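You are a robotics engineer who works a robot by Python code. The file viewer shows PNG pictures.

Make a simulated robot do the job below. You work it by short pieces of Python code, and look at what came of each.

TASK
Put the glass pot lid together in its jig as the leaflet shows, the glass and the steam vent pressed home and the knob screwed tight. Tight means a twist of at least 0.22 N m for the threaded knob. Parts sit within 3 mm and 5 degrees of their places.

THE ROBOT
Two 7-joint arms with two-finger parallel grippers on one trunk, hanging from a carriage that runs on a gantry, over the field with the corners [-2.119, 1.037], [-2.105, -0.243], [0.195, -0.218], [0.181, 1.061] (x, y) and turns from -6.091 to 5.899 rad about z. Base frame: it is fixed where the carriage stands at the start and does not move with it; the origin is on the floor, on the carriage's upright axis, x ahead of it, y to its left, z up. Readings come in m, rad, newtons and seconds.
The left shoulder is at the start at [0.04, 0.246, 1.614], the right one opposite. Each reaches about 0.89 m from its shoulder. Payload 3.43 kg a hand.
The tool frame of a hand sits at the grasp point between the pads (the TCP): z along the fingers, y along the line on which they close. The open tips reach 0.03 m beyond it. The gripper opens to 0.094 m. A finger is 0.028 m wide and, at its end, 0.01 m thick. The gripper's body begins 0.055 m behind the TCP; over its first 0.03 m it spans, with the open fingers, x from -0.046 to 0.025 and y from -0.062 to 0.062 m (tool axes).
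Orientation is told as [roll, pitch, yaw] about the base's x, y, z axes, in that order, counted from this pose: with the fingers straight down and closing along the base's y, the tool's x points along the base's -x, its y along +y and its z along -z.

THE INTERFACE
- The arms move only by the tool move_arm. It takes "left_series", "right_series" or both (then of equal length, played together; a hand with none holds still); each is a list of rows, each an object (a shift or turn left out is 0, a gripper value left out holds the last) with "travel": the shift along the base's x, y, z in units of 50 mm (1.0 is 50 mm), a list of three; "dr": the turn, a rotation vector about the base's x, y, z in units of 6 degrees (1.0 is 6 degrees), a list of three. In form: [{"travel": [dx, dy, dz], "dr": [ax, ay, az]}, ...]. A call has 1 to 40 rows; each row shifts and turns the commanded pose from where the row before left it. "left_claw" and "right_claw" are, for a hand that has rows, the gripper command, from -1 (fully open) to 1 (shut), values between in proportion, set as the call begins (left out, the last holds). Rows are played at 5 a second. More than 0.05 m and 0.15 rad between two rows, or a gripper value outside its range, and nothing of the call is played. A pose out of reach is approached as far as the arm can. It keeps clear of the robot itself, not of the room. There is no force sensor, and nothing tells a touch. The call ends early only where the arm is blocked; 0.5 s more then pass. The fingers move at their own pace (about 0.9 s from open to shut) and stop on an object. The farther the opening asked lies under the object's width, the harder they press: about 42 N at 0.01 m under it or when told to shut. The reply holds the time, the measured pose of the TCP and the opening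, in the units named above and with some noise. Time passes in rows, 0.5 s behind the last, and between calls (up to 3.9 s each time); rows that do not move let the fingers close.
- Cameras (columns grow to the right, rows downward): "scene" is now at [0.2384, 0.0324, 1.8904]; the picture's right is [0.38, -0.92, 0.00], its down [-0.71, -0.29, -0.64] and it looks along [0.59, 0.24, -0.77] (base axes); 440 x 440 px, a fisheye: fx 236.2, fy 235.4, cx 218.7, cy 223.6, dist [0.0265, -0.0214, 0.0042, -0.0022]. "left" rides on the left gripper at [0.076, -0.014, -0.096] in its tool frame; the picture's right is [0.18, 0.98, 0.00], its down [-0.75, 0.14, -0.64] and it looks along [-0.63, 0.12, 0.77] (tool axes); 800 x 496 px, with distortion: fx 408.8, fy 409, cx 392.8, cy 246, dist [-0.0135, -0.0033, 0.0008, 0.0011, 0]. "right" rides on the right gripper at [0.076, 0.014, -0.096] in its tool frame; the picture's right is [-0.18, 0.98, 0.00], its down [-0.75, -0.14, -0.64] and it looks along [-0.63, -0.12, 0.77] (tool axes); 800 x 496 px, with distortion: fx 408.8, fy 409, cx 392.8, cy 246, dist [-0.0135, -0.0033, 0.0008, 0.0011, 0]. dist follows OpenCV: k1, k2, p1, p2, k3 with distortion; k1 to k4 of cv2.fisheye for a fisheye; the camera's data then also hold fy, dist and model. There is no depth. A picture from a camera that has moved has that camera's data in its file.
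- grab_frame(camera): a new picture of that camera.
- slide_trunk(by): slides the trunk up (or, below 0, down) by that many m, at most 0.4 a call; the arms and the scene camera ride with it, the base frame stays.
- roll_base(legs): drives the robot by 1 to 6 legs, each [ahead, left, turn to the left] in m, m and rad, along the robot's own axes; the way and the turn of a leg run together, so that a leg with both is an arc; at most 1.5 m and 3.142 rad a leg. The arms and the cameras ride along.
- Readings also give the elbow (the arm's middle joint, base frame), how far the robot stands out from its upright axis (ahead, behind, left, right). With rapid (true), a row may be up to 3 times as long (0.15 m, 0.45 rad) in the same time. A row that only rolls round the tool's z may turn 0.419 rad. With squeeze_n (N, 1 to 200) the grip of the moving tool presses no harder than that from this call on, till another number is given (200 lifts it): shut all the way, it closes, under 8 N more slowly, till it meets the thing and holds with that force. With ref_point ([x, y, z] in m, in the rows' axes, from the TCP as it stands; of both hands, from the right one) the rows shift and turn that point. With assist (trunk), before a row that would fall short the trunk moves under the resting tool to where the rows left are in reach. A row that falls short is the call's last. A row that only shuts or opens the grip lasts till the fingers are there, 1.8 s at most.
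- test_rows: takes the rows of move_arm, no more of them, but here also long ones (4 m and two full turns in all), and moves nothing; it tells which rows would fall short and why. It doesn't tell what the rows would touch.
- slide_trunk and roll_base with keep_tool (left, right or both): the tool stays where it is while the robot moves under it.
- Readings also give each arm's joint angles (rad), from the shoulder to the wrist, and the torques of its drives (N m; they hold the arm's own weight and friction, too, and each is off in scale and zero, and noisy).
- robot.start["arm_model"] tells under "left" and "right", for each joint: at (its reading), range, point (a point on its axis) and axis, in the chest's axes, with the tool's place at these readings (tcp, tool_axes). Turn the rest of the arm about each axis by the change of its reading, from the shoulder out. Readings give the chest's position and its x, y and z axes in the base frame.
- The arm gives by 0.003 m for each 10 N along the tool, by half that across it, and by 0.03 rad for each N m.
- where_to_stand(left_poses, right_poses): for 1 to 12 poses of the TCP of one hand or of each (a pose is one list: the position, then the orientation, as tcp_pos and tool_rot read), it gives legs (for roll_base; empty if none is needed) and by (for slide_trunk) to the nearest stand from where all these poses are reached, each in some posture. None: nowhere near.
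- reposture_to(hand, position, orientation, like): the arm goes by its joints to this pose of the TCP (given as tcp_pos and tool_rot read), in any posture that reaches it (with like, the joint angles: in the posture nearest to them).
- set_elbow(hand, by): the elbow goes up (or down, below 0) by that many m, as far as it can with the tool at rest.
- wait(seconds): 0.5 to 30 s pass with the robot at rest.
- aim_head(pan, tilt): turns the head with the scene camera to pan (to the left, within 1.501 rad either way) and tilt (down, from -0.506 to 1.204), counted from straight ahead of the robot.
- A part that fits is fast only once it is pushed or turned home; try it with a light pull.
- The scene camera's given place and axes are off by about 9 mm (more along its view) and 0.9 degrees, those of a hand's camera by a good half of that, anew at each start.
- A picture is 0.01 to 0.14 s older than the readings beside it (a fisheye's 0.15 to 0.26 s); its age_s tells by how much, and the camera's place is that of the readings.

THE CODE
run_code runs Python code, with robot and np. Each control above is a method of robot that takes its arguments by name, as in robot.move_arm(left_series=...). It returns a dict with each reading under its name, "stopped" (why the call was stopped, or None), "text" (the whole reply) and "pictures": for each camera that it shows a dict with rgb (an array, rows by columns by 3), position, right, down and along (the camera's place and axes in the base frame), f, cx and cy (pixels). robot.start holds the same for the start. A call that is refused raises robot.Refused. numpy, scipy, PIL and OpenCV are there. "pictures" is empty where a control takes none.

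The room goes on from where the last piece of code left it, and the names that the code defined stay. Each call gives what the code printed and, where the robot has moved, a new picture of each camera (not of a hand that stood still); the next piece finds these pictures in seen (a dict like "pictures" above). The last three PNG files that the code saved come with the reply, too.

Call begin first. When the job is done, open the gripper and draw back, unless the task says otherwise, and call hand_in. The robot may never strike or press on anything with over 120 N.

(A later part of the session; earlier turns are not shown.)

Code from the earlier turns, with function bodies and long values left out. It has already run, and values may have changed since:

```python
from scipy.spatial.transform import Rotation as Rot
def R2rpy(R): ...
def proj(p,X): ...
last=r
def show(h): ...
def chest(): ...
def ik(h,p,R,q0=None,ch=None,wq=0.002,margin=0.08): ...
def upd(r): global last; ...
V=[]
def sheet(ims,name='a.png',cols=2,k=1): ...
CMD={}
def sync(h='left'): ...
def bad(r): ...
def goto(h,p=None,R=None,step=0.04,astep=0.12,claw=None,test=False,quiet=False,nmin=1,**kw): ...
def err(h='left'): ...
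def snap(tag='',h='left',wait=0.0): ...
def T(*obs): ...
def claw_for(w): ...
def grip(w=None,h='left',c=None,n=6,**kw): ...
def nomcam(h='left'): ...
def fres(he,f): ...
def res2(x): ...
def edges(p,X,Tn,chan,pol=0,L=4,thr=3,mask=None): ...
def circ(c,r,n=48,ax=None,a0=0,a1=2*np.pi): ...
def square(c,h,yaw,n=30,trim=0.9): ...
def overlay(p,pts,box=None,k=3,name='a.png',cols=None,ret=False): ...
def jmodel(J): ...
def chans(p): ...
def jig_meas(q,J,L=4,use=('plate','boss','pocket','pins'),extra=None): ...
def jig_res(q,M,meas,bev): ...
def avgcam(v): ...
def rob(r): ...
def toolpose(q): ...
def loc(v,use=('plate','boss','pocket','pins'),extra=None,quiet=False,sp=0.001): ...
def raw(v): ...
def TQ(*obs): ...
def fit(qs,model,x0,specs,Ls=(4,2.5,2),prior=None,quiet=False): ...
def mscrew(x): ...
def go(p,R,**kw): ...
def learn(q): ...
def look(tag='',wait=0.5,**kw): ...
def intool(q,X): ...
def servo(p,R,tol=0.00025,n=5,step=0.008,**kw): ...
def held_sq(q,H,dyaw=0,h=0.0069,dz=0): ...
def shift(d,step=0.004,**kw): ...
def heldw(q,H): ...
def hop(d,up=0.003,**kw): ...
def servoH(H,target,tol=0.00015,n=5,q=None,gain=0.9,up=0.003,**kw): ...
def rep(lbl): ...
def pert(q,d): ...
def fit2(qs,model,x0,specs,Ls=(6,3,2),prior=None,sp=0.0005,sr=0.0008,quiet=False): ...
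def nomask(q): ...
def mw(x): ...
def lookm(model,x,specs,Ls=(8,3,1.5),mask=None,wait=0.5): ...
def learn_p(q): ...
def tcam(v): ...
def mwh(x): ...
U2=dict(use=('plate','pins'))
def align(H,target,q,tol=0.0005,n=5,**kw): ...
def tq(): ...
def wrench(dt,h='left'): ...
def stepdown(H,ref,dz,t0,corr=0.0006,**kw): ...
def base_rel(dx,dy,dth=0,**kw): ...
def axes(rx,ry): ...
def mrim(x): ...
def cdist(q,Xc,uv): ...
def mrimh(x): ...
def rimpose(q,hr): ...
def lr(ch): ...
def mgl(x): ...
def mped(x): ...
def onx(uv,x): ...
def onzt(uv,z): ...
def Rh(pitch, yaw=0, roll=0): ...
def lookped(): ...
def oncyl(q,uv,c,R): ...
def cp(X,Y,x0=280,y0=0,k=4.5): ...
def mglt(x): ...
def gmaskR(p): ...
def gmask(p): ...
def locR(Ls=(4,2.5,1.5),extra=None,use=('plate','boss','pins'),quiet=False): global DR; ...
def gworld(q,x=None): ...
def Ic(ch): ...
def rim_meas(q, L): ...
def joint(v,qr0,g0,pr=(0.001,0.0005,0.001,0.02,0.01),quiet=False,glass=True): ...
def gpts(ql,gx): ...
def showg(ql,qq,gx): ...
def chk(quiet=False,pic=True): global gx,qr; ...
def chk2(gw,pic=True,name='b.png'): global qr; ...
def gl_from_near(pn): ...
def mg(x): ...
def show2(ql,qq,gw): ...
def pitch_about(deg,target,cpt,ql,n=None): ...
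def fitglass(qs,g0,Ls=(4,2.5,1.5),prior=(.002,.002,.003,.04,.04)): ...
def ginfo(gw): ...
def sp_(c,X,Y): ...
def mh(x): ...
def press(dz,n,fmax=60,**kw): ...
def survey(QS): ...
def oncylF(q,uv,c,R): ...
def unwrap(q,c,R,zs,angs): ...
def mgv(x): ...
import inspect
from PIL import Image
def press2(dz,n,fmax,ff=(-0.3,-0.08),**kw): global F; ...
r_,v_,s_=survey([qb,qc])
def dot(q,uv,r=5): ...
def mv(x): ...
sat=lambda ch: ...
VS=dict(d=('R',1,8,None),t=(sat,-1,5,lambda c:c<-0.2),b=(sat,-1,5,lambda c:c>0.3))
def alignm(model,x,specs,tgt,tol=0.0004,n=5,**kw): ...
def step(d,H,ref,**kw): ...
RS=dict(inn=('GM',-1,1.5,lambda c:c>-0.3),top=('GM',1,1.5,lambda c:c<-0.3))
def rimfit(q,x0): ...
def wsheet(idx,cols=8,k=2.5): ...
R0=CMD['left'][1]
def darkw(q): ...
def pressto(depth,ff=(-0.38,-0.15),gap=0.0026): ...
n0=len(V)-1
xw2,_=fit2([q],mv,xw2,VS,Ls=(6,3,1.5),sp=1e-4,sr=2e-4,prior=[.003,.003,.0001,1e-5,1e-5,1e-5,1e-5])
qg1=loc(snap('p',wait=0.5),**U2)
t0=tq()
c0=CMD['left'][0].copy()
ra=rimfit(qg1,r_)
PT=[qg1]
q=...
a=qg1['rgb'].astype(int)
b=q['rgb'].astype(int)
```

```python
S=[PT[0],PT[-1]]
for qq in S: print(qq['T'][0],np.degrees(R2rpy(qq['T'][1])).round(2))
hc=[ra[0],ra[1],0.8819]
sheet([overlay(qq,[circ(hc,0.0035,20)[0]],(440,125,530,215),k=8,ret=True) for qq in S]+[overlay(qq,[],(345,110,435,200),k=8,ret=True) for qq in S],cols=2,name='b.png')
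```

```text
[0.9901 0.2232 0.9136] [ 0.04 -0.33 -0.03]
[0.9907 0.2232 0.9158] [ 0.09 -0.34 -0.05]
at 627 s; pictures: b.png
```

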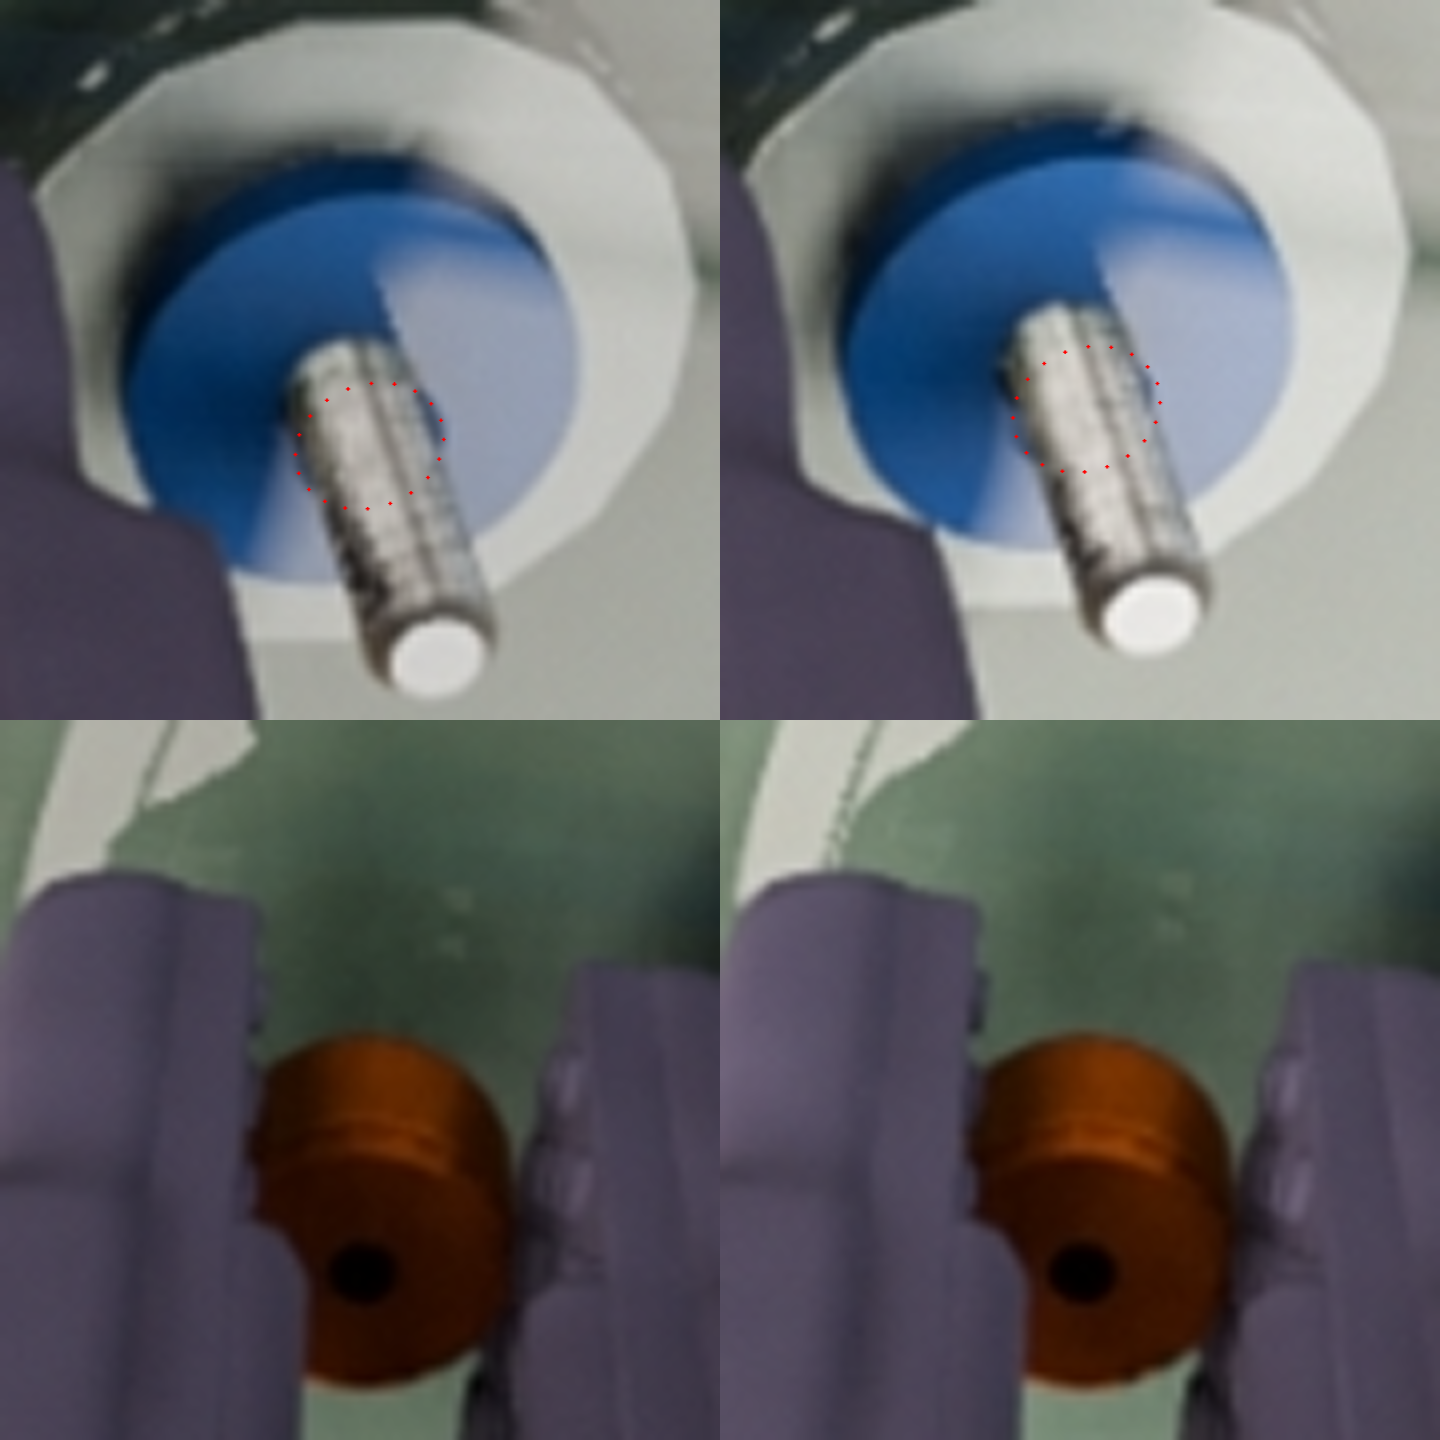

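```python
ref=qg1['T'][0].copy()
def darkv(q):
    u=proj(q,circ([0.9893,0.260,0.8775],0.0065,9,a0=np.pi-0.9,a1=np.pi+0.3)[0]).astype(int); c=q['rgb'][u[:,1],u[:,0]].astype(float).mean(0); return c.round(0)
def rep(q): print('      rim d',((rimfit(q,ra)-ra)[:3]*1000).round(2),'deg',np.degrees(R2rpy(q['T'][1])).round(2),darkv(q))
n0=len(V)
e=q['T'][0]-ref
for i in range(10):
    F=wrench(tq()-t0)
    d=np.r_[np.clip(-e[:2]*0.5,-0.0004,0.0004),-0.001] if e[2]>0.0003 else np.array([-0.00035,-0.0001,-0.001])
    q,e,g=step(d,np.zeros(3),ref,**U2); rep(q)
    if wrench(tq()-t0)[2]>7: break
```

```text
e [-0.28 -0.14 -0.01] give [ 0.06 -0.15  0.09] F [ 0.9  0.5 -0.8] w 0.0126
      rim d [ 0.26 -0.28 -0.11] deg [ 0.08 -0.35 -0.05] [123. 137. 162.]
 e [-0.14 -0.08 -0.25] give [0.54 0.   0.85] F [0.1 0.8 1.6] w 0.0126
      rim d [ 0.11 -0.25  0.03] deg [ 0.09 -0.35 -0.04] [141. 156. 183.]
 e [-0.1  -0.   -0.33] give [0.94 0.18 1.77] F [1.  0.4 3.1] w 0.0126
      rim d [ 0.29 -0.34 -0.16] deg [ 0.09 -0.45 -0.05] [142. 157. 184.]
 e [ 0.03  0.15 -0.43] give [1.42 0.44 2.67] F [-0.3 -0.2  5.4] w 0.0126
      rim d [ 0.3  -0.34 -0.1 ] deg [ 0.09 -0.44 -0.06] [123. 137. 161.]
 e [ 0.02  0.32 -0.4 ] give [1.76 0.7  3.7 ] F [ 0.3 -0.3  6.8] w 0.0126
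      rim d [ 0.37 -0.28 -0.17] deg [ 0.05 -0.52 -0.03] [140. 156. 183.]
 e [ 0.16  0.2  -0.42] give [2.24 0.68 4.68] F [-0.3  0.7  8.5] w 0.0126
      rim d [ 0.09 -0.21  0.05] deg [ 0.12 -0.5  -0.01] [140. 154. 181.]
at 633 s; pictures: scene
```

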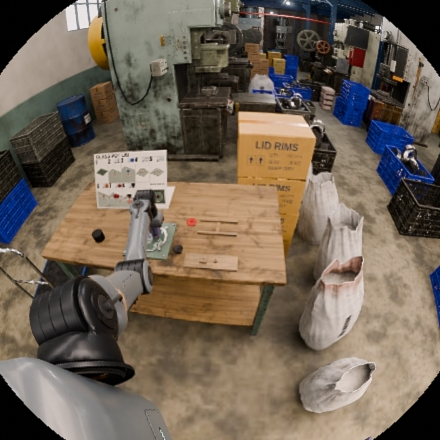

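```python
for i in range(9):
    F=wrench(tq()-t0)
    d=np.array([0.0004,0.0001,0.001]) if g[2]>0.0008 else np.array([0,0,0.0006])
    q,e,g=step(d,np.zeros(3),ref,**U2); rep(q)
    if e[2]>0.0007: break
hc=[ra[0]+0.0002,ra[1]-0.0003,0.8819]
a=V[n0]['rgb'].astype(int); b=q['rgb'].astype(int)
Image.fromarray(np.clip(128+(b-a)*2,0,255).astype(np.uint8)[:340,180:760]).resize((1450,850),Image.BICUBIC).save('a.png')
```

```text
e [ 0.21  0.05 -0.35] give [1.9  0.44 3.75] F [0.5 1.2 6.4] w 0.0126
      rim d [ 0.18 -0.24 -0.05] deg [ 0.13 -0.53 -0.03] [144. 160. 188.]
 e [ 0.08  0.12 -0.31] give [1.37 0.4  2.79] F [1.1 0.2 4.6] w 0.0126
      rim d [ 0.04 -0.16  0.1 ] deg [ 0.06 -0.54 -0.04] [139. 154. 180.]
 e [-0.27  0.15 -0.23] give [0.62 0.33 1.87] F [1.4 0.4 1.9] w 0.0126
      rim d [ 0.18 -0.29  0.02] deg [ 0.07 -0.38 -0.04] [129. 144. 170.]
 e [-0.31  0.14 -0.17] give [0.18 0.22 0.93] F [-1.1  0.1  0.7] w 0.0126
      rim d [ 0.17 -0.25  0.  ] deg [ 0.07 -0.33 -0.04] [139. 154. 181.]
 e [-0.3   0.13 -0.16] give [-0.21  0.11 -0.06] F [0.1 0.3 0.1] w 0.0126
      rim d [ 0.12 -0.25  0.05] deg [ 0.07 -0.33 -0.04] [127. 143. 170.]
 e [-0.16  0.13  0.83] give [-0.07  0.12  0.33] F [-0.2  0.4  0.1] w 0.0126
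      rim d [ 0.06 -0.18  0.05] deg [ 0.06 -0.32 -0.04] [124. 140. 166.]
at 638 s; pictures: scene, a.png
```

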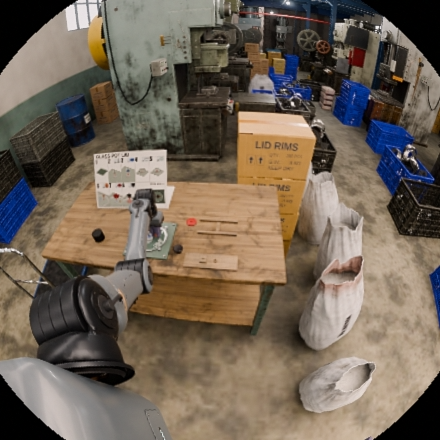

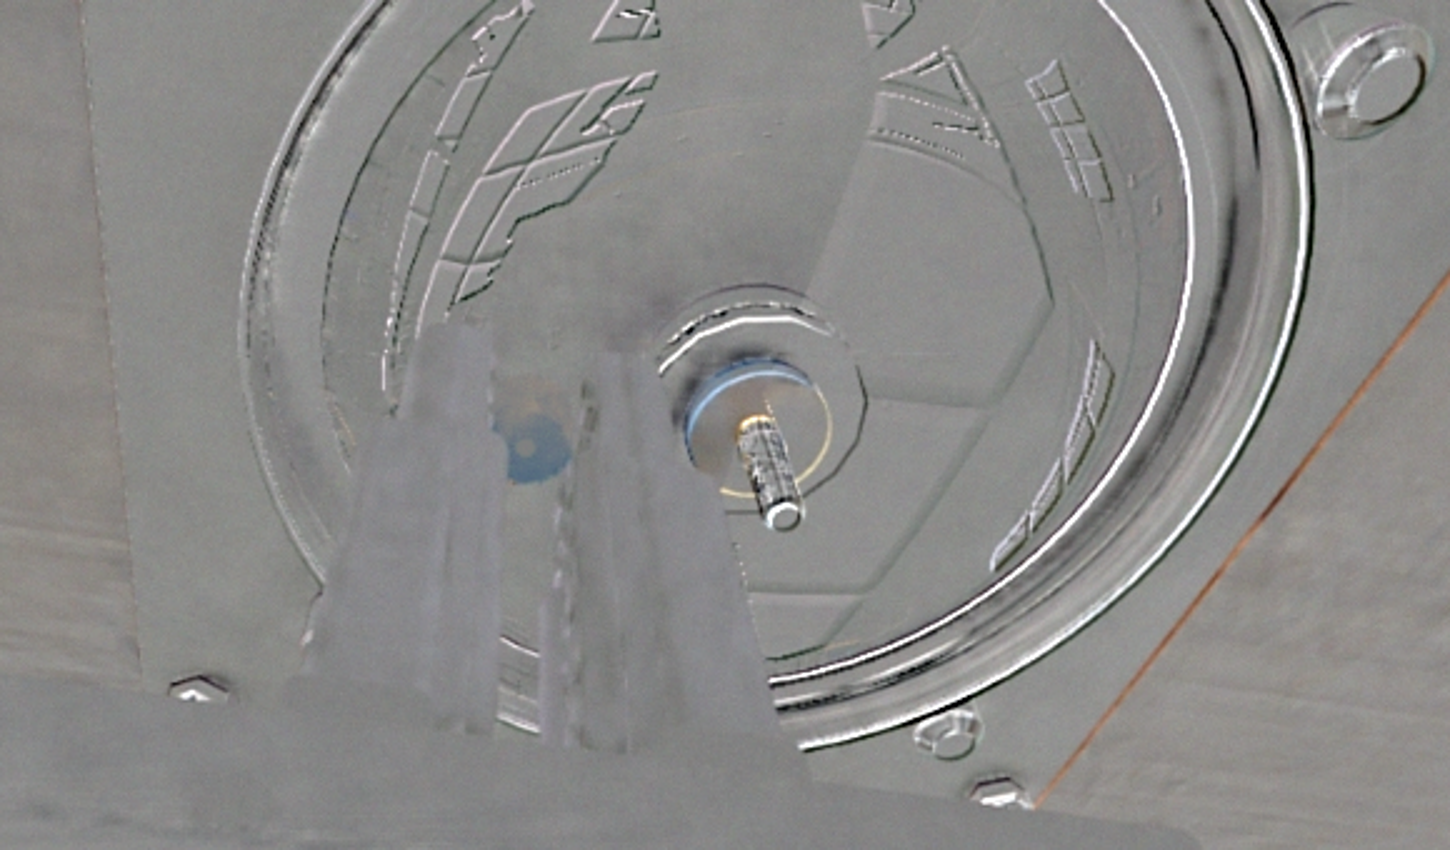

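```python
def rimxy(q):
    r,_=fit2([q],mrim,np.r_[ra[:2],0.86262,0,0,ra[5:]],RS,Ls=(4,2,1.5),sp=1e-5,sr=2e-5,prior=[.003,.003,1e-5,1e-4,1e-4,1e-5,1e-5,1e-5,1e-5],quiet=True); return r[:2]
n1=len(V)
print((rimxy(q)*1000).round(2))
for dy in (0.0006,0.0006,-0.0006,-0.0006,-0.0006,-0.0006,0.0006,0.0006):
    q,e,g=step([0,dy,0],np.zeros(3),ref,**U2); print('      rim',(rimxy(q)*1000).round(2),darkv(q))
wsheet(list(range(n1-1,len(V))),cols=5,k=4)
```

```text
[989.49 259.93]
 e [-0.15  0.15  0.84] give [-0.06 -0.47  0.34] F [ 0.7  0.3 -0.5] w 0.0126
      rim [989.5 259.9] [134. 153. 184.]
 e [-0.4   0.71  0.74] give [-0.31 -0.51  0.24] F [ 0.2 -0.8 -0.3] w 0.0126
      rim [989.37 260.28] [126. 144. 174.]
 e [-0.36  0.59  0.71] give [-0.27 -0.02  0.21] F [ 0.8  0.3 -0.2] w 0.0126
      rim [989.37 260.27] [128. 146. 176.]
 e [-0.41  0.59  0.67] give [-0.32  0.57  0.17] F [ 0.  -0.2 -0. ] w 0.0126
      rim [989.29 260.25] [121. 137. 166.]
 e [-0.2  -0.35  0.71] give [-0.11  0.24  0.21] F [ 0.3  0.6 -0.3] w 0.0126
      rim [989.36 260.29] [139. 156. 186.]
 e [-0.24 -0.35  0.65] give [-0.15  0.83  0.15] F [ 0.2  0.5 -0.4] w 0.0126
      rim [989.46 260.31] [127. 143. 170.]
 e [-0.23 -0.35  0.69] give [-0.14  0.24  0.19] F [ 0.4  0.6 -0.3] w 0.0126
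      rim [989.42 260.33] [136. 152. 180.]
 e [-0.23  0.65 -0.13] give [-0.14  0.63 -0.63] F [ 1.3  0.3 -0.1] w 0.0126
      rim [989.44 260.31] [129. 145. 173.]
at 645 s; pictures: scene, a.png
```

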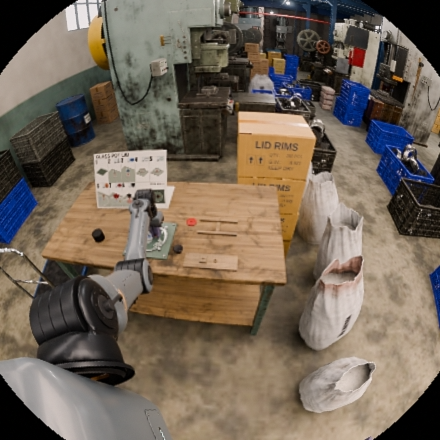

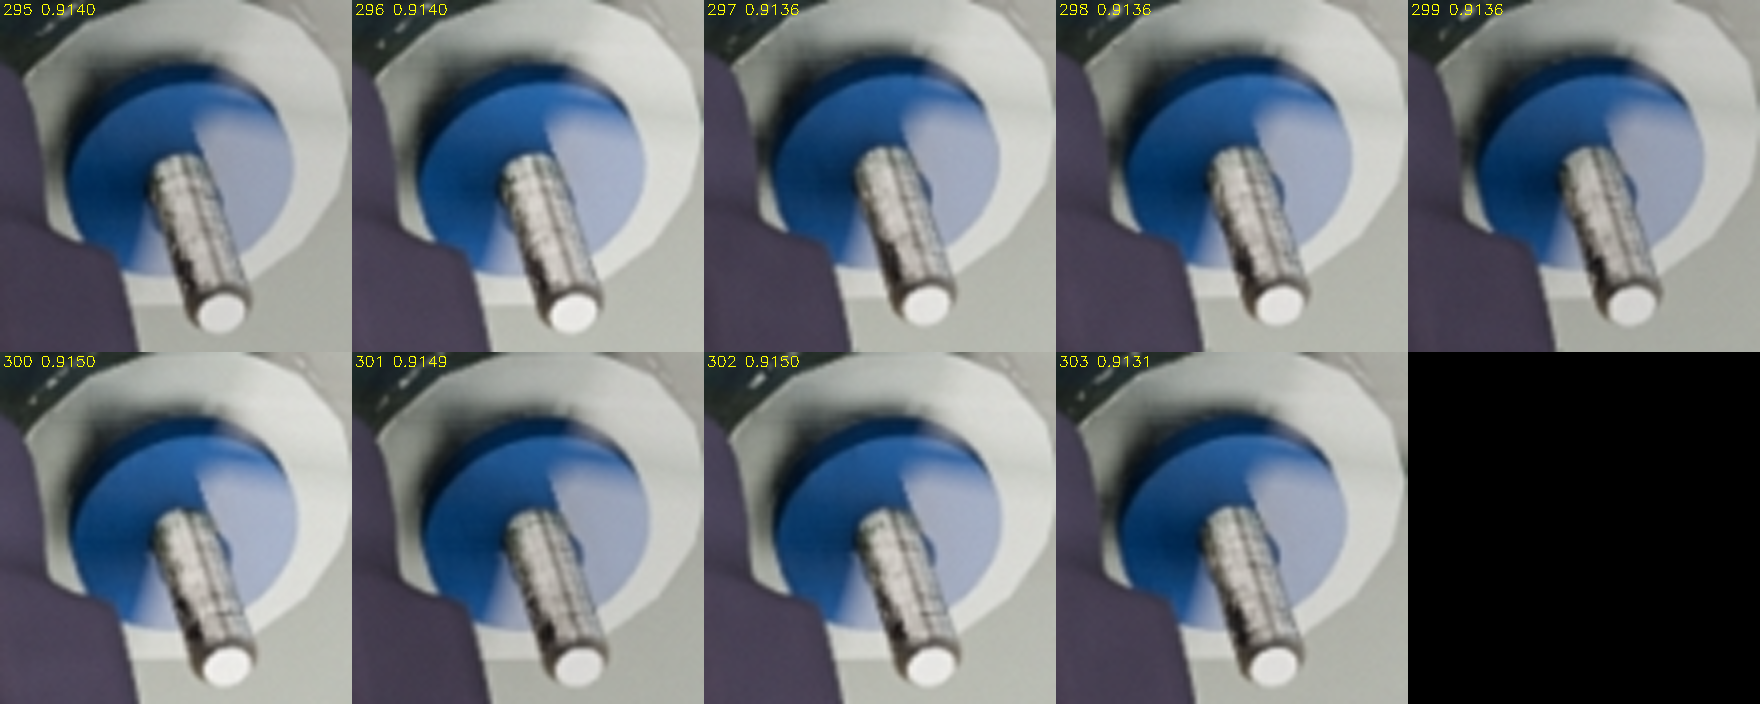

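```python
shift([0.0002,-0.0004,0]); grip(w=0.022,n=5); shift([0,0,0.016],step=0.006); q=look(quiet=True,**U2)
def ventxy(q):
    global xw2
    xw2,_=fit2([q],mv,xw2,VS,Ls=(6,3,1.5),sp=1e-4,sr=2e-4,prior=[.003,.003,.0001,1e-5,1e-5,1e-5,1e-5],quiet=True); xw2[2]=0.89052
    print('vent',(xw2[:2]*1000).round(2),'rim',(rimxy(q)*1000).round(2),'washer',darkv(q)); return xw2[:2]
def ventpress(depth,q):
    global t0,c0,R0
    vx=ventxy(q); grip(c=1,n=4,squeeze_n=200)
    q=align(np.zeros(3),[vx[0]-0.0003,vx[1],0.9232],q,tol=0.0007,n=4,**U2)
    t0=tq(); c0=CMD['left'][0].copy(); R0=CMD['left'][1]; gap=q['T'][0][2]-0.9212
    goto('left',c0+[0,0,-gap],R0,step=0.0015,quiet=True)
    goto('left',c0+[-0.42*depth,-0.13*depth,-gap-depth],R0,step=0.0015,quiet=True)
    q=loc(snap('p',wait=1.0),quiet=True,**U2); print('loaded: tcp',q['T'][0].round(4),'F',wrench(tq()-t0)[:3].round(1),darkv(q))
    goto('left',c0+[0,0,-gap],R0,step=0.0015,quiet=True); goto('left',c0+[0,0,0.004],R0,step=0.002,quiet=True)
    grip(w=0.024,n=4); q=look(quiet=True,**U2); ventxy(q); return q
q=ventpress(0.008,q)
```

```text
width 0.0215
vent [989.97 222.78] rim [989.46 260.27] washer [ 48. 100. 160.]
width 0.0
 err mm [0.35 0.22 6.24] deg [ 0.09 -0.32 -0.03] true-cmd [-1.89 -0.75 -0.54]
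 err mm [0.38 0.22 0.3 ] deg [ 0.07 -0.32 -0.04] true-cmd [-1.69 -0.63 -0.24]
loaded: tcp [0.9891 0.2233 0.921 ] F [-2.2 -0.8 11.7] [100. 128. 166.]
width 0.0239
vent [990.19 223.19] rim [989.37 260.25] washer [ 52.  99. 154.]
at 659 s; pictures: scene, left
```

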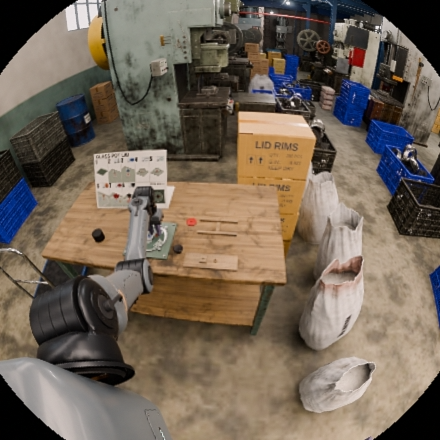

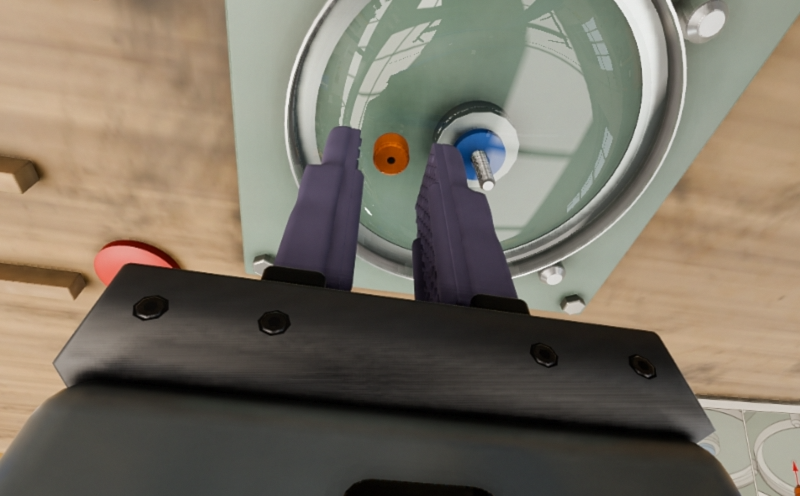

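```python
def lightgrip(q,sq=2):
    vx=xw2[:2].copy()
    go([vx[0],vx[1],0.917],[0,0,0],step=0.006,quiet=True); q=look(quiet=True,**U2)
    q=align(np.zeros(3),[vx[0],vx[1],0.9142],q,tol=0.00045,n=6,**U2)
    grip(w=0.017,n=4); grip(c=1,n=12,squeeze_n=sq)
    return loc(snap('p',wait=0.8),quiet=True,**U2)
qg1=lightgrip(q); ref=qg1['T'][0].copy(); t0=tq(); off0=qg1['T'][0]-qg1['cmd'][0]; c0=CMD['left'][0].copy()
ra=rimfit(qg1,r_); print('rim',ra[:5].round(5),darkv(qg1),last['left_grip_width'])
d0=dot(qg1,dot(qg1,proj(qg1,xw2[:3])))
for i in range(4):
    q,e,g=step([0,0,0.0007],np.zeros(3),ref,**U2)
    print('    rim d',((rimfit(q,ra)-ra)[:5]*1000).round(2),darkv(q),'dot',(dot(q,d0)-d0).round(2))
    if e[2]>0.0009: break
def diffim(qa,qb):
    a=qa['rgb'].astype(float); b=qb['rgb'].astype(float); b*=a[:250].mean((0,1))/b[:250].mean((0,1))
    Image.fromarray(np.clip(128+(b-a)*2,0,255).astype(np.uint8)[:340,180:760]).resize((1450,850),Image.BICUBIC).save('a.png')
diffim(qg1,q)
```

```text
err mm [-0.16 -0.05  3.41] deg [-0.37 -0.1  -0.09] true-cmd [-1.94 -0.74 -0.11]
 err mm [ 0.71  0.05 -0.61] deg [-0.37 -0.14 -0.09] true-cmd [-1.15 -0.66 -0.73]
 err mm [-0.12 -1.05  0.28] deg [-0.37 -0.13 -0.08] true-cmd [-1.27 -1.73 -0.45]
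 err mm [-0.33  0.09  0.32] deg [-0.39 -0.13 -0.09] true-cmd [-1.54 -1.64 -0.26]
width 0.0171
width 0.0133
rim [ 0.9893  0.2601  0.8626  0.0004 -0.009 ] [108. 126. 154.] 0.0133
 e [ 0.42 -0.05  1.35] give [ 0.42 -0.05  0.65] F [-0.   0.  -2.2] w 0.0133
    rim d [  0.35  -0.27   0.86 -11.     2.73] [132. 145. 169.] dot [ 0.05 -0.12]
at 669 s; pictures: scene, left, a.png
```

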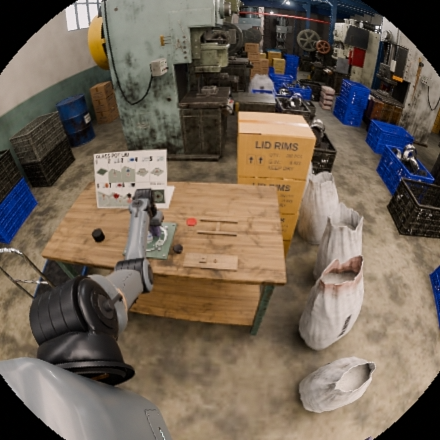

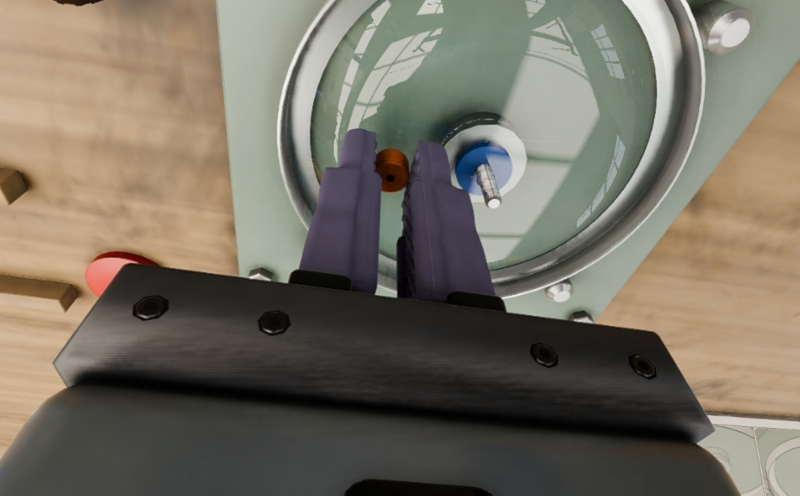

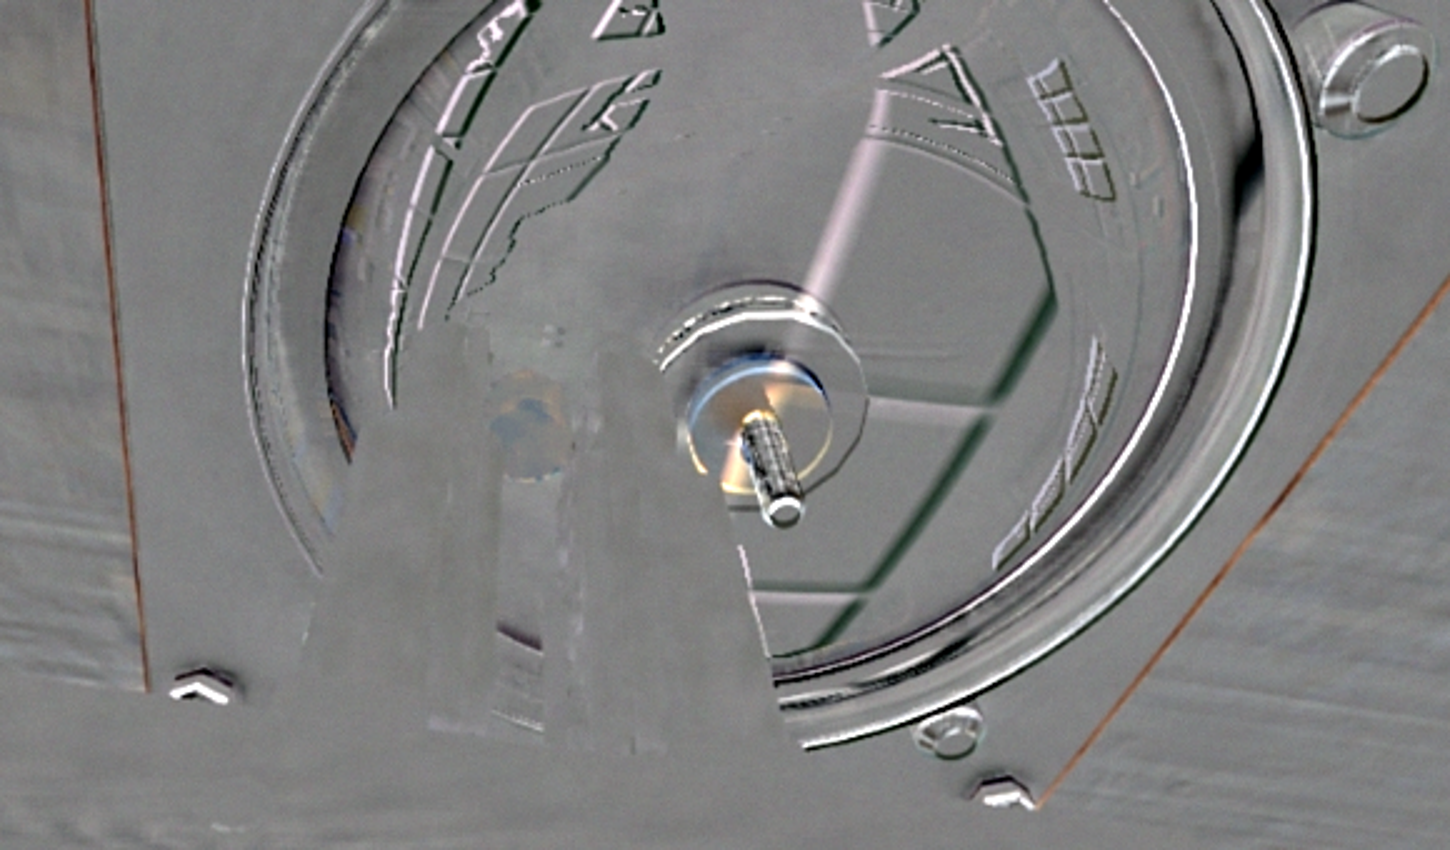

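```python
for i in range(5):
    q,e,g=step([-0.0001,0,-0.0006],np.zeros(3),ref,**U2)
    print('    rim d',((rimfit(q,ra)-ra)[:5]*1000).round(2),darkv(q),'dot',(dot(q,d0)-d0).round(2))
    if e[2]<0.00015: break
grip(w=0.022,n=8); print(last['left_grip_width'])
```

```text
e [ 0.4  -0.07  1.32] give [ 0.5  -0.07  1.22] F [-0.   0.  -1.8] w 0.0133
    rim d [  0.35  -0.29   0.89 -10.68   2.28] [129. 142. 166.] dot [ 0.   -0.14]
 e [-0.08  0.45  0.22] give [0.12 0.45 0.72] F [ 0.7  0.5 -2.2] w 0.0133
    rim d [0.1  0.34 0.01 0.69 2.25] [122. 144. 176.] dot [ 0.01 -0.05]
 e [-0.01  0.37  0.08] give [0.29 0.37 1.18] F [-0.6 -0.5  1.9] w 0.0133
    rim d [-0.11  0.35  0.06 -1.55 -1.68] [117. 140. 175.] dot [-0.07 -0.11]
width 0.022
0.022
at 675 s; pictures: scene, left
```

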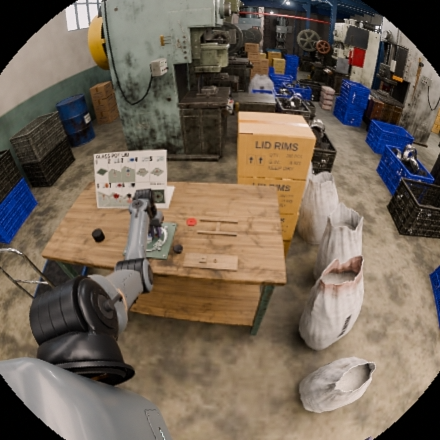

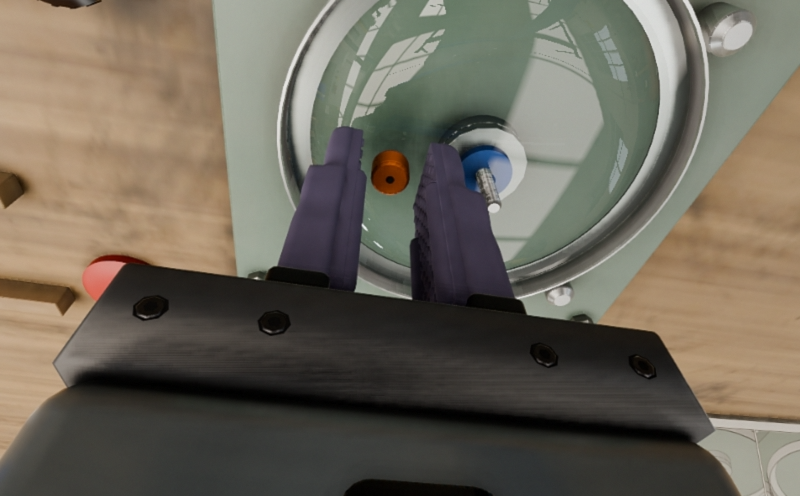

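```python
shift([0,0,0.016],step=0.005); q=look(quiet=True,**U2); ventxy(q)
shift([0,0,0.016],step=0.008); grip(c=-1,squeeze_n=200)
go([0.98,0.26,0.945],[0,0,-1.3]); qc=look(**U2)
go([0.975,0.215,0.95],[0,0,1.2]); qb=look(**U2)
def survey2(QS):
    r,_=fit2(QS,mrim,r_,RS,Ls=(4,2,1.5),sp=1e-4,sr=2e-4,prior=[.002,.002,.002,.02,.02,.0001,.0001,.0001,.0001])
    v,_=fit2(QS,mv,xw2,VS,Ls=(4,2,1.5),sp=1e-4,sr=2e-4,prior=[.003,.003,.003,1e-5,1e-5,1e-5,1e-5])
    s,_=fit2(QS,mh,s_,dict(h=('I',-1,4,None)),Ls=(2.5,1.5,1.2),sp=1e-4,sr=2e-4,prior=[.003,.003,.0005,.0001])
    print('azimuth',np.degrees(np.arctan2(v[1]-r[1],v[0]-r[0])),'dist',np.linalg.norm(v[:2]-r[:2]))
    ims=[]
    for qq in QS:
        for Xc in (v[:3],np.array([0.9899,0.26,0.886])):
            c=proj(qq,Xc).astype(int); c[1]=np.clip(c[1],40,450)
            ims.append(overlay(qq,[mh(s)['h'][0][::2],mv(v)['d'][0]],(c[0]-40,c[1]-40,c[0]+40,c[1]+40),k=5,ret=True))
    sheet(ims,cols=4); return r,v,s
r_,xw2,s_=survey2([qb,qc])
```

```text
vent [990.28 223.26] rim [989.44 260.35] washer [ 34.  86. 144.]
width 0.0936
left cmd [0.9816 0.2606 0.9446] [-0.0018  0.0036 -1.2956] | read-cmd mm [ 0.  -0.6  0.4] mrad [-10.  -3.  -2.] w 0.0936 q [0.126, 0.731, 1.464, 0.871, -0.85, -1.634, -0.899]
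loc d [-0.4 -0.3  0.2  2.6 -0.2 -2.4] n [51, 0, 24] rms 0.30 TCP [0.98   0.2596 0.9447] [-0.0011  0.0001 -1.2989]
left cmd [0.9766 0.216  0.9499] [ 0.0026 -0.0024  1.2034] | read-cmd mm [-0.2 -1.3 -0.4] mrad [ 9. -5.  8.] w 0.0936 q [0.168, 0.572, 1.15, 1.133, 0.351, -1.728, 0.688]
loc d [-0.6 -0.2  0.8 -1.1  0.4 -0.7] n [30, 0, 27] rms 0.27 TCP [0.9757 0.2147 0.9506] [ 0.0019 -0.0058  1.207 ]
fit [ 0.98937  0.26047  0.8627  -0.00032 -0.00175  0.0808   0.01057  0.06983 -0.00061] sd [0.1  0.12 0.26 3.67 3.5  0.08 0.1  0.07 0.1 ] n 84 rms 0.44
fit [0.99025 0.2235  0.89044 0.00688 0.00895 0.00142 0.00079] sd [0.09 0.1  0.16 0.01 0.01 0.01 0.01] n 103 rms 0.21
fit [0.98903 0.26047 0.89908 0.00191] sd [0.1  0.1  0.16 0.03] n 64 rms 0.25
azimuth -88.62850657351945 dist 0.03698042797906037
at 688 s; pictures: scene, left, a.png
```

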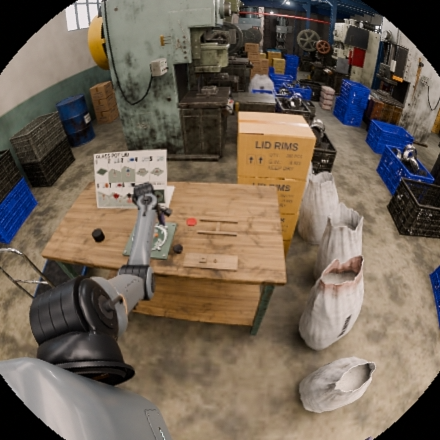

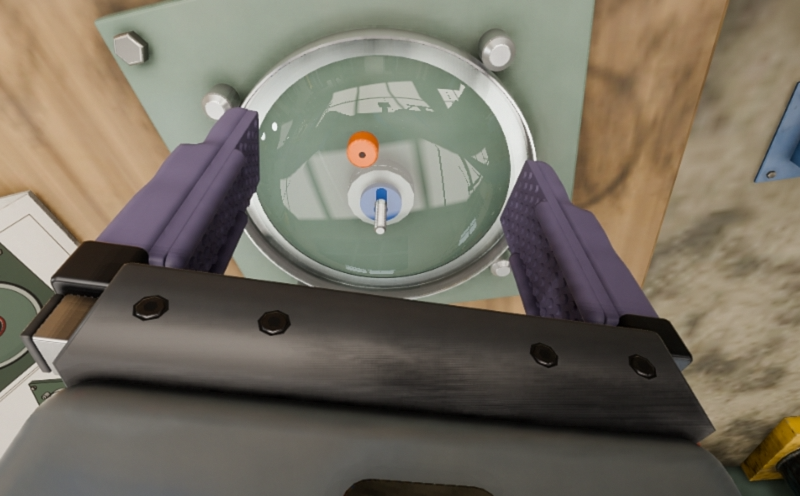

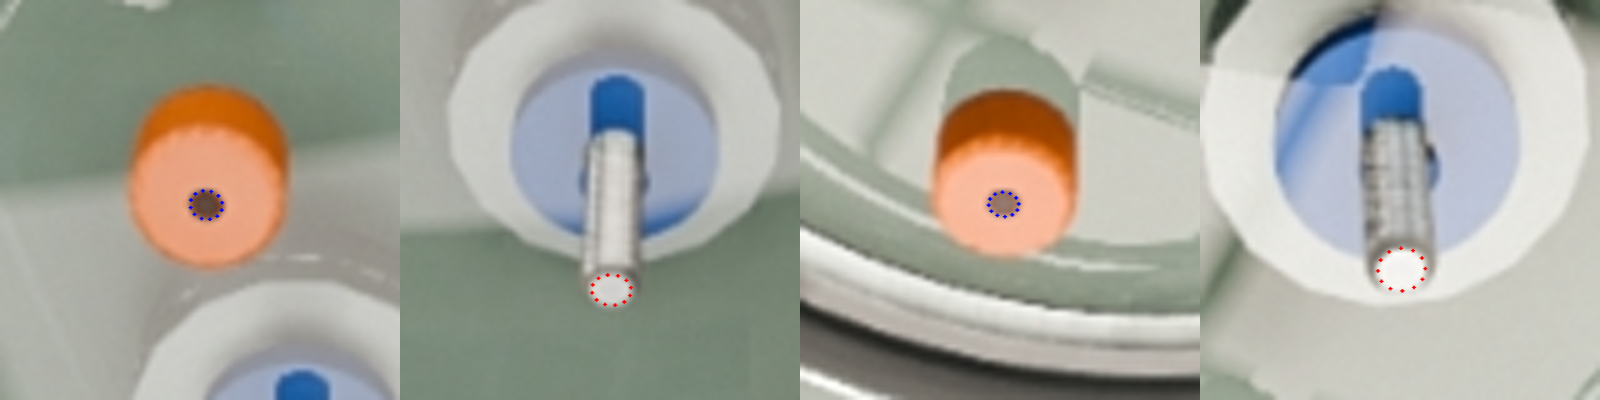

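```python
print(last['text'])
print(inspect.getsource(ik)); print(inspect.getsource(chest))
print(robot.start['arm_model']['left'])
for pit in (0,-0.1,-0.2,-0.3):
    try:
        r=robot.where_to_stand(left_poses=[[1.117,0.09,0.882,0,pit,0],[1.117,0.09,0.92,0,pit,0]]); print(pit,r['text'])
    except Exception as e: print(pit,e)
```

```text
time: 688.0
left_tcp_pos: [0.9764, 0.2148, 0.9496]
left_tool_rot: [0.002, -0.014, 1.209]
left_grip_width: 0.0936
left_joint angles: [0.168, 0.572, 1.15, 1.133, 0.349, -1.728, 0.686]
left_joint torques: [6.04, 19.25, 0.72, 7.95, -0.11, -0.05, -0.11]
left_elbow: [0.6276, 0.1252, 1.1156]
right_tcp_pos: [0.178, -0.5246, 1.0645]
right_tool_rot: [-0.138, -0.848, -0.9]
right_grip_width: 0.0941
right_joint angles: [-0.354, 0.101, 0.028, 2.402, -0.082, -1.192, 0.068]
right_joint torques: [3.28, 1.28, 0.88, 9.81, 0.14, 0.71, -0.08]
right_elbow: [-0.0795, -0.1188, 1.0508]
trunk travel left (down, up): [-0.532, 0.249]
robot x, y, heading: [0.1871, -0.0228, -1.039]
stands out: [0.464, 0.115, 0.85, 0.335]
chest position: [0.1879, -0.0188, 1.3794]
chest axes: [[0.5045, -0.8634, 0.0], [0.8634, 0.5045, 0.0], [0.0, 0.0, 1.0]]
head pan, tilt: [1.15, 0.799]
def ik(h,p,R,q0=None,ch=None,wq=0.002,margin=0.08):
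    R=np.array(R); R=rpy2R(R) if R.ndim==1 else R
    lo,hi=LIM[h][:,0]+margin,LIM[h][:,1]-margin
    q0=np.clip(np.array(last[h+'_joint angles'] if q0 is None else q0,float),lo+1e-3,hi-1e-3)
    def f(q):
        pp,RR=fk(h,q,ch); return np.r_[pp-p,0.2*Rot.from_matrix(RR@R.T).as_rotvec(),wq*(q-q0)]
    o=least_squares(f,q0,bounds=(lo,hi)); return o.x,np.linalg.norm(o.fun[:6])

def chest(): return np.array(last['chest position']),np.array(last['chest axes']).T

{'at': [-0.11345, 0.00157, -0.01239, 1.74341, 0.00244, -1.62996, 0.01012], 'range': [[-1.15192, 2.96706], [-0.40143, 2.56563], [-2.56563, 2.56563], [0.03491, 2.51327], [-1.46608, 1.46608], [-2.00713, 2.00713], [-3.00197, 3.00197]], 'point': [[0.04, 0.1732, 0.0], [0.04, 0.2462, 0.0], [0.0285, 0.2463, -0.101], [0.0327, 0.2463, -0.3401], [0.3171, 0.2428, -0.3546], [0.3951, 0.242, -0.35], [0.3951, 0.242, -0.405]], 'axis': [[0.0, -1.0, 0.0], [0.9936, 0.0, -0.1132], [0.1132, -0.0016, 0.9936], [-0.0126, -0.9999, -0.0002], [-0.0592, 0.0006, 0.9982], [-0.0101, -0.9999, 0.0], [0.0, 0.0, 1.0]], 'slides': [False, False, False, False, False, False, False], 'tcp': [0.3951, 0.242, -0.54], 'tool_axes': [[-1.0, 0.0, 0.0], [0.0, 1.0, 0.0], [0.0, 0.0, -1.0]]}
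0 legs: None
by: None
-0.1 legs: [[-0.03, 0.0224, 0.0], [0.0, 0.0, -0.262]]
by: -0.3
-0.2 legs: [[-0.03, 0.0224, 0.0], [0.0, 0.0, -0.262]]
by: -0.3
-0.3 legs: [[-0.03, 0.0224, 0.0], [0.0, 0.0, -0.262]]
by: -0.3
at 688 s; pictures: scene
```

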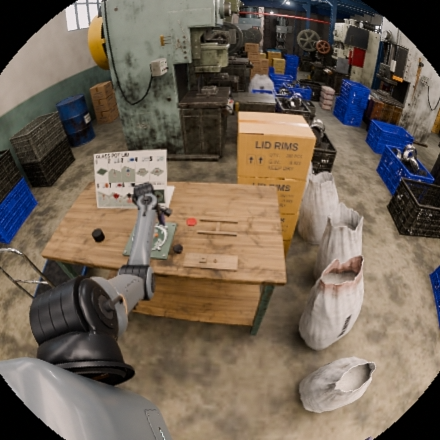

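```python
def chs(x,y,th,z): return np.array([x,y,z]),Rot.from_euler('z',th).as_matrix()
q0=np.array([0.4,0.55,0.9,0.9,-0.1,-1.55,0.15])
for th,z,y in [(-1.04,1.25,-0.02),(-1.04,1.2,-0.02),(-1.25,1.25,0.03),(-1.25,1.2,0.03),(-1.25,1.15,0.03),(-1.4,1.2,0.05)]:
    print(th,z)
    for p,r in [([1.117,0.09,0.8815],[0,0,0]),([1.117,0.09,0.8815],[0,-0.1,0]),([1.117,0.09,0.8815],[0,-0.2,0]),([1.09,0.09,0.92],[0,-0.1,0]),([1.0,0.12,0.95],[0,-0.3,0])]:
        qq,e=ik('left',np.array(p),r,q0,chs(0.189,y,th,z)); print('   ',p,r,qq.round(2),'%.4f'%e)
```

```text
-1.04 1.25
    [1.117, 0.09, 0.8815] [0, 0, 0] [ 0.92  0.97  0.56  0.18 -0.   -1.36 -0.02] 0.0099
    [1.117, 0.09, 0.8815] [0, -0.1, 0] [ 0.75  0.91  0.69  0.41 -0.08 -1.4   0.04] 0.0001
    [1.117, 0.09, 0.8815] [0, -0.2, 0] [ 0.58  0.81  0.83  0.67 -0.12 -1.41  0.08] 0.0000
    [1.09, 0.09, 0.92] [0, -0.1, 0] [ 0.55  0.77  0.87  0.85 -0.14 -1.66  0.09] 0.0000
    [1.0, 0.12, 0.95] [0, -0.3, 0] [ 0.29  0.45  1.14  1.58 -0.17 -1.8   0.01] 0.0000
-1.04 1.2
    [1.117, 0.09, 0.8815] [0, 0, 0] [ 1.02  1.    0.48  0.2  -0.01 -1.47 -0.02] 0.0020
    [1.117, 0.09, 0.8815] [0, -0.1, 0] [ 0.71  0.89  0.74  0.6  -0.12 -1.56  0.08] 0.0001
    [1.117, 0.09, 0.8815] [0, -0.2, 0] [ 0.59  0.81  0.83  0.79 -0.14 -1.54  0.09] 0.0000
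    [1.09, 0.09, 0.92] [0, -0.1, 0] [ 0.6   0.8   0.85  0.92 -0.15 -1.77  0.09] 0.0000
    [1.0, 0.12, 0.95] [0, -0.3, 0] [ 0.34  0.51  1.11  1.62 -0.16 -1.91 -0.  ] 0.0000
-1.25 1.25
    [1.117, 0.09, 0.8815] [0, 0, 0] [ 0.61  1.1   0.9   0.25 -0.03 -1.42  0.  ] 0.0005
    [1.117, 0.09, 0.8815] [0, -0.1, 0] [ 0.39  0.93  1.09  0.63 -0.1  -1.5   0.06] 0.0000
    [1.117, 0.09, 0.8815] [0, -0.2, 0] [ 0.32  0.83  1.15  0.81 -0.11 -1.47  0.06] 0.0000
    [1.09, 0.09, 0.92] [0, -0.1, 0] [ 0.32  0.81  1.17  0.96 -0.11 -1.71  0.06] 0.0000
    [1.0, 0.12, 0.95] [0, -0.3, 0] [ 0.18  0.46  1.37  1.64 -0.14 -1.82 -0.02] 0.0000
-1.25 1.2
    [1.117, 0.09, 0.8815] [0, 0, 0] [ 0.51  1.04  1.    0.53 -0.09 -1.63  0.05] 0.0001
    [1.117, 0.09, 0.8815] [0, -0.1, 0] [ 0.4   0.93  1.1   0.75 -0.11 -1.63  0.06] 0.0000
    [1.117, 0.09, 0.8815] [0, -0.2, 0] [ 0.34  0.85  1.15  0.91 -0.11 -1.6   0.06] 0.0000
    [1.09, 0.09, 0.92] [0, -0.1, 0] [ 0.35  0.85  1.16  1.02 -0.11 -1.81  0.06] 0.0000
    [1.0, 0.12, 0.95] [0, -0.3, 0] [ 0.17  0.54  1.32  1.68 -0.02 -1.93 -0.1 ] 0.0015
-1.25 1.15
    [1.117, 0.09, 0.8815] [0, 0, 0] [ 0.54  1.05  0.99  0.63 -0.11 -1.75  0.06] 0.0000
    [1.117, 0.09, 0.8815] [0, -0.1, 0] [ 0.44  0.96  1.08  0.83 -0.11 -1.74  0.06] 0.0000
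    [1.117, 0.09, 0.8815] [0, -0.2, 0] [ 0.37  0.88  1.13  0.97 -0.11 -1.7   0.06] 0.0000
    [1.09, 0.09, 0.92] [0, -0.1, 0] [ 0.4   0.9   1.13  1.06 -0.12 -1.91  0.06] 0.0000
    [1.0, 0.12, 0.95] [0, -0.3, 0] [ 0.18  0.58  1.31  1.73 -0.   -1.93 -0.1 ] 0.0230
-1.4 1.2
    [1.117, 0.09, 0.8815] [0, 0, 0] [ 0.21  1.08  1.34  0.57 -0.05 -1.65 -0.01] 0.0000
    [1.117, 0.09, 0.8815] [0, -0.1, 0] [ 0.16  0.97  1.39  0.78 -0.07 -1.64  0.  ] 0.0000
    [1.117, 0.09, 0.8815] [0, -0.2, 0] [ 0.14  0.88  1.42  0.93 -0.08 -1.61  0.01] 0.0000
    [1.09, 0.09, 0.92] [0, -0.1, 0] [ 0.15  0.88  1.42  1.04 -0.09 -1.82  0.01] 0.0000
    [1.0, 0.12, 0.95] [0, -0.3, 0] [ 0.07  0.55  1.54  1.69 -0.01 -1.93 -0.14] 0.0021
at 688 s; pictures: none, as the robot has not moved
```

```python
go([0.985,0.20,0.97],[0,-0.2,0.2])
base_rel(0,0.05,-0.21)
show('left')
goto('left',[1.05,0.09,0.95],[0,-0.3,0])
r=upd(robot.slide_trunk(by=-0.12,keep_tool='left')); sync(); show('left'); print(r['chest position'],r['robot x, y, heading'],r['right_tcp_pos'])
```

```text
left cmd [0.9859 0.2013 0.9693] [-0.0025 -0.1976  0.1969] | read-cmd mm [-2.8  0.7  1.1] mrad [  2. -12.   0.] w 0.0936 q [0.159, 0.449, 1.265, 1.361, -0.101, -1.625, 0.038]
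[0.19, 0.0343, -1.253] [0.1891, 0.031, 1.3789]
left pos [1.014, 0.0828, 0.9705] rot [-0.004, -0.209, -0.009] w 0.0936 
   q [0.159, 0.45, 1.265, 1.36, -0.099, -1.625, 0.042] tq [6.33, 17.12, 0.23, 8.16, -0.11, 0.18, -0.14] elbow [0.6162, 0.0702, 1.0904]
left cmd [1.05 0.09 0.95] [ 0.  -0.3  0. ] | read-cmd mm [ 0.6  1.  -1.6] mrad [ 1. -1. -4.] w 0.0936 q [0.159, 0.511, 1.258, 1.201, -0.091, -1.435, 0.038]
left pos [1.0503, 0.0916, 0.9518] rot [0.001, -0.301, -0.006] w 0.0936 
   q [0.209, 0.585, 1.244, 1.407, -0.063, -1.723, 0.002] tq [6.05, 18.58, 0.17, 7.44, -0.03, 0.33, -0.06] elbow [0.6558, 0.0762, 1.0031]
[0.189, 0.0309, 1.2615] [0.19, 0.0343, -1.253] [0.0743, -0.4609, 0.9449]
at 695 s; pictures: scene, right, left
```

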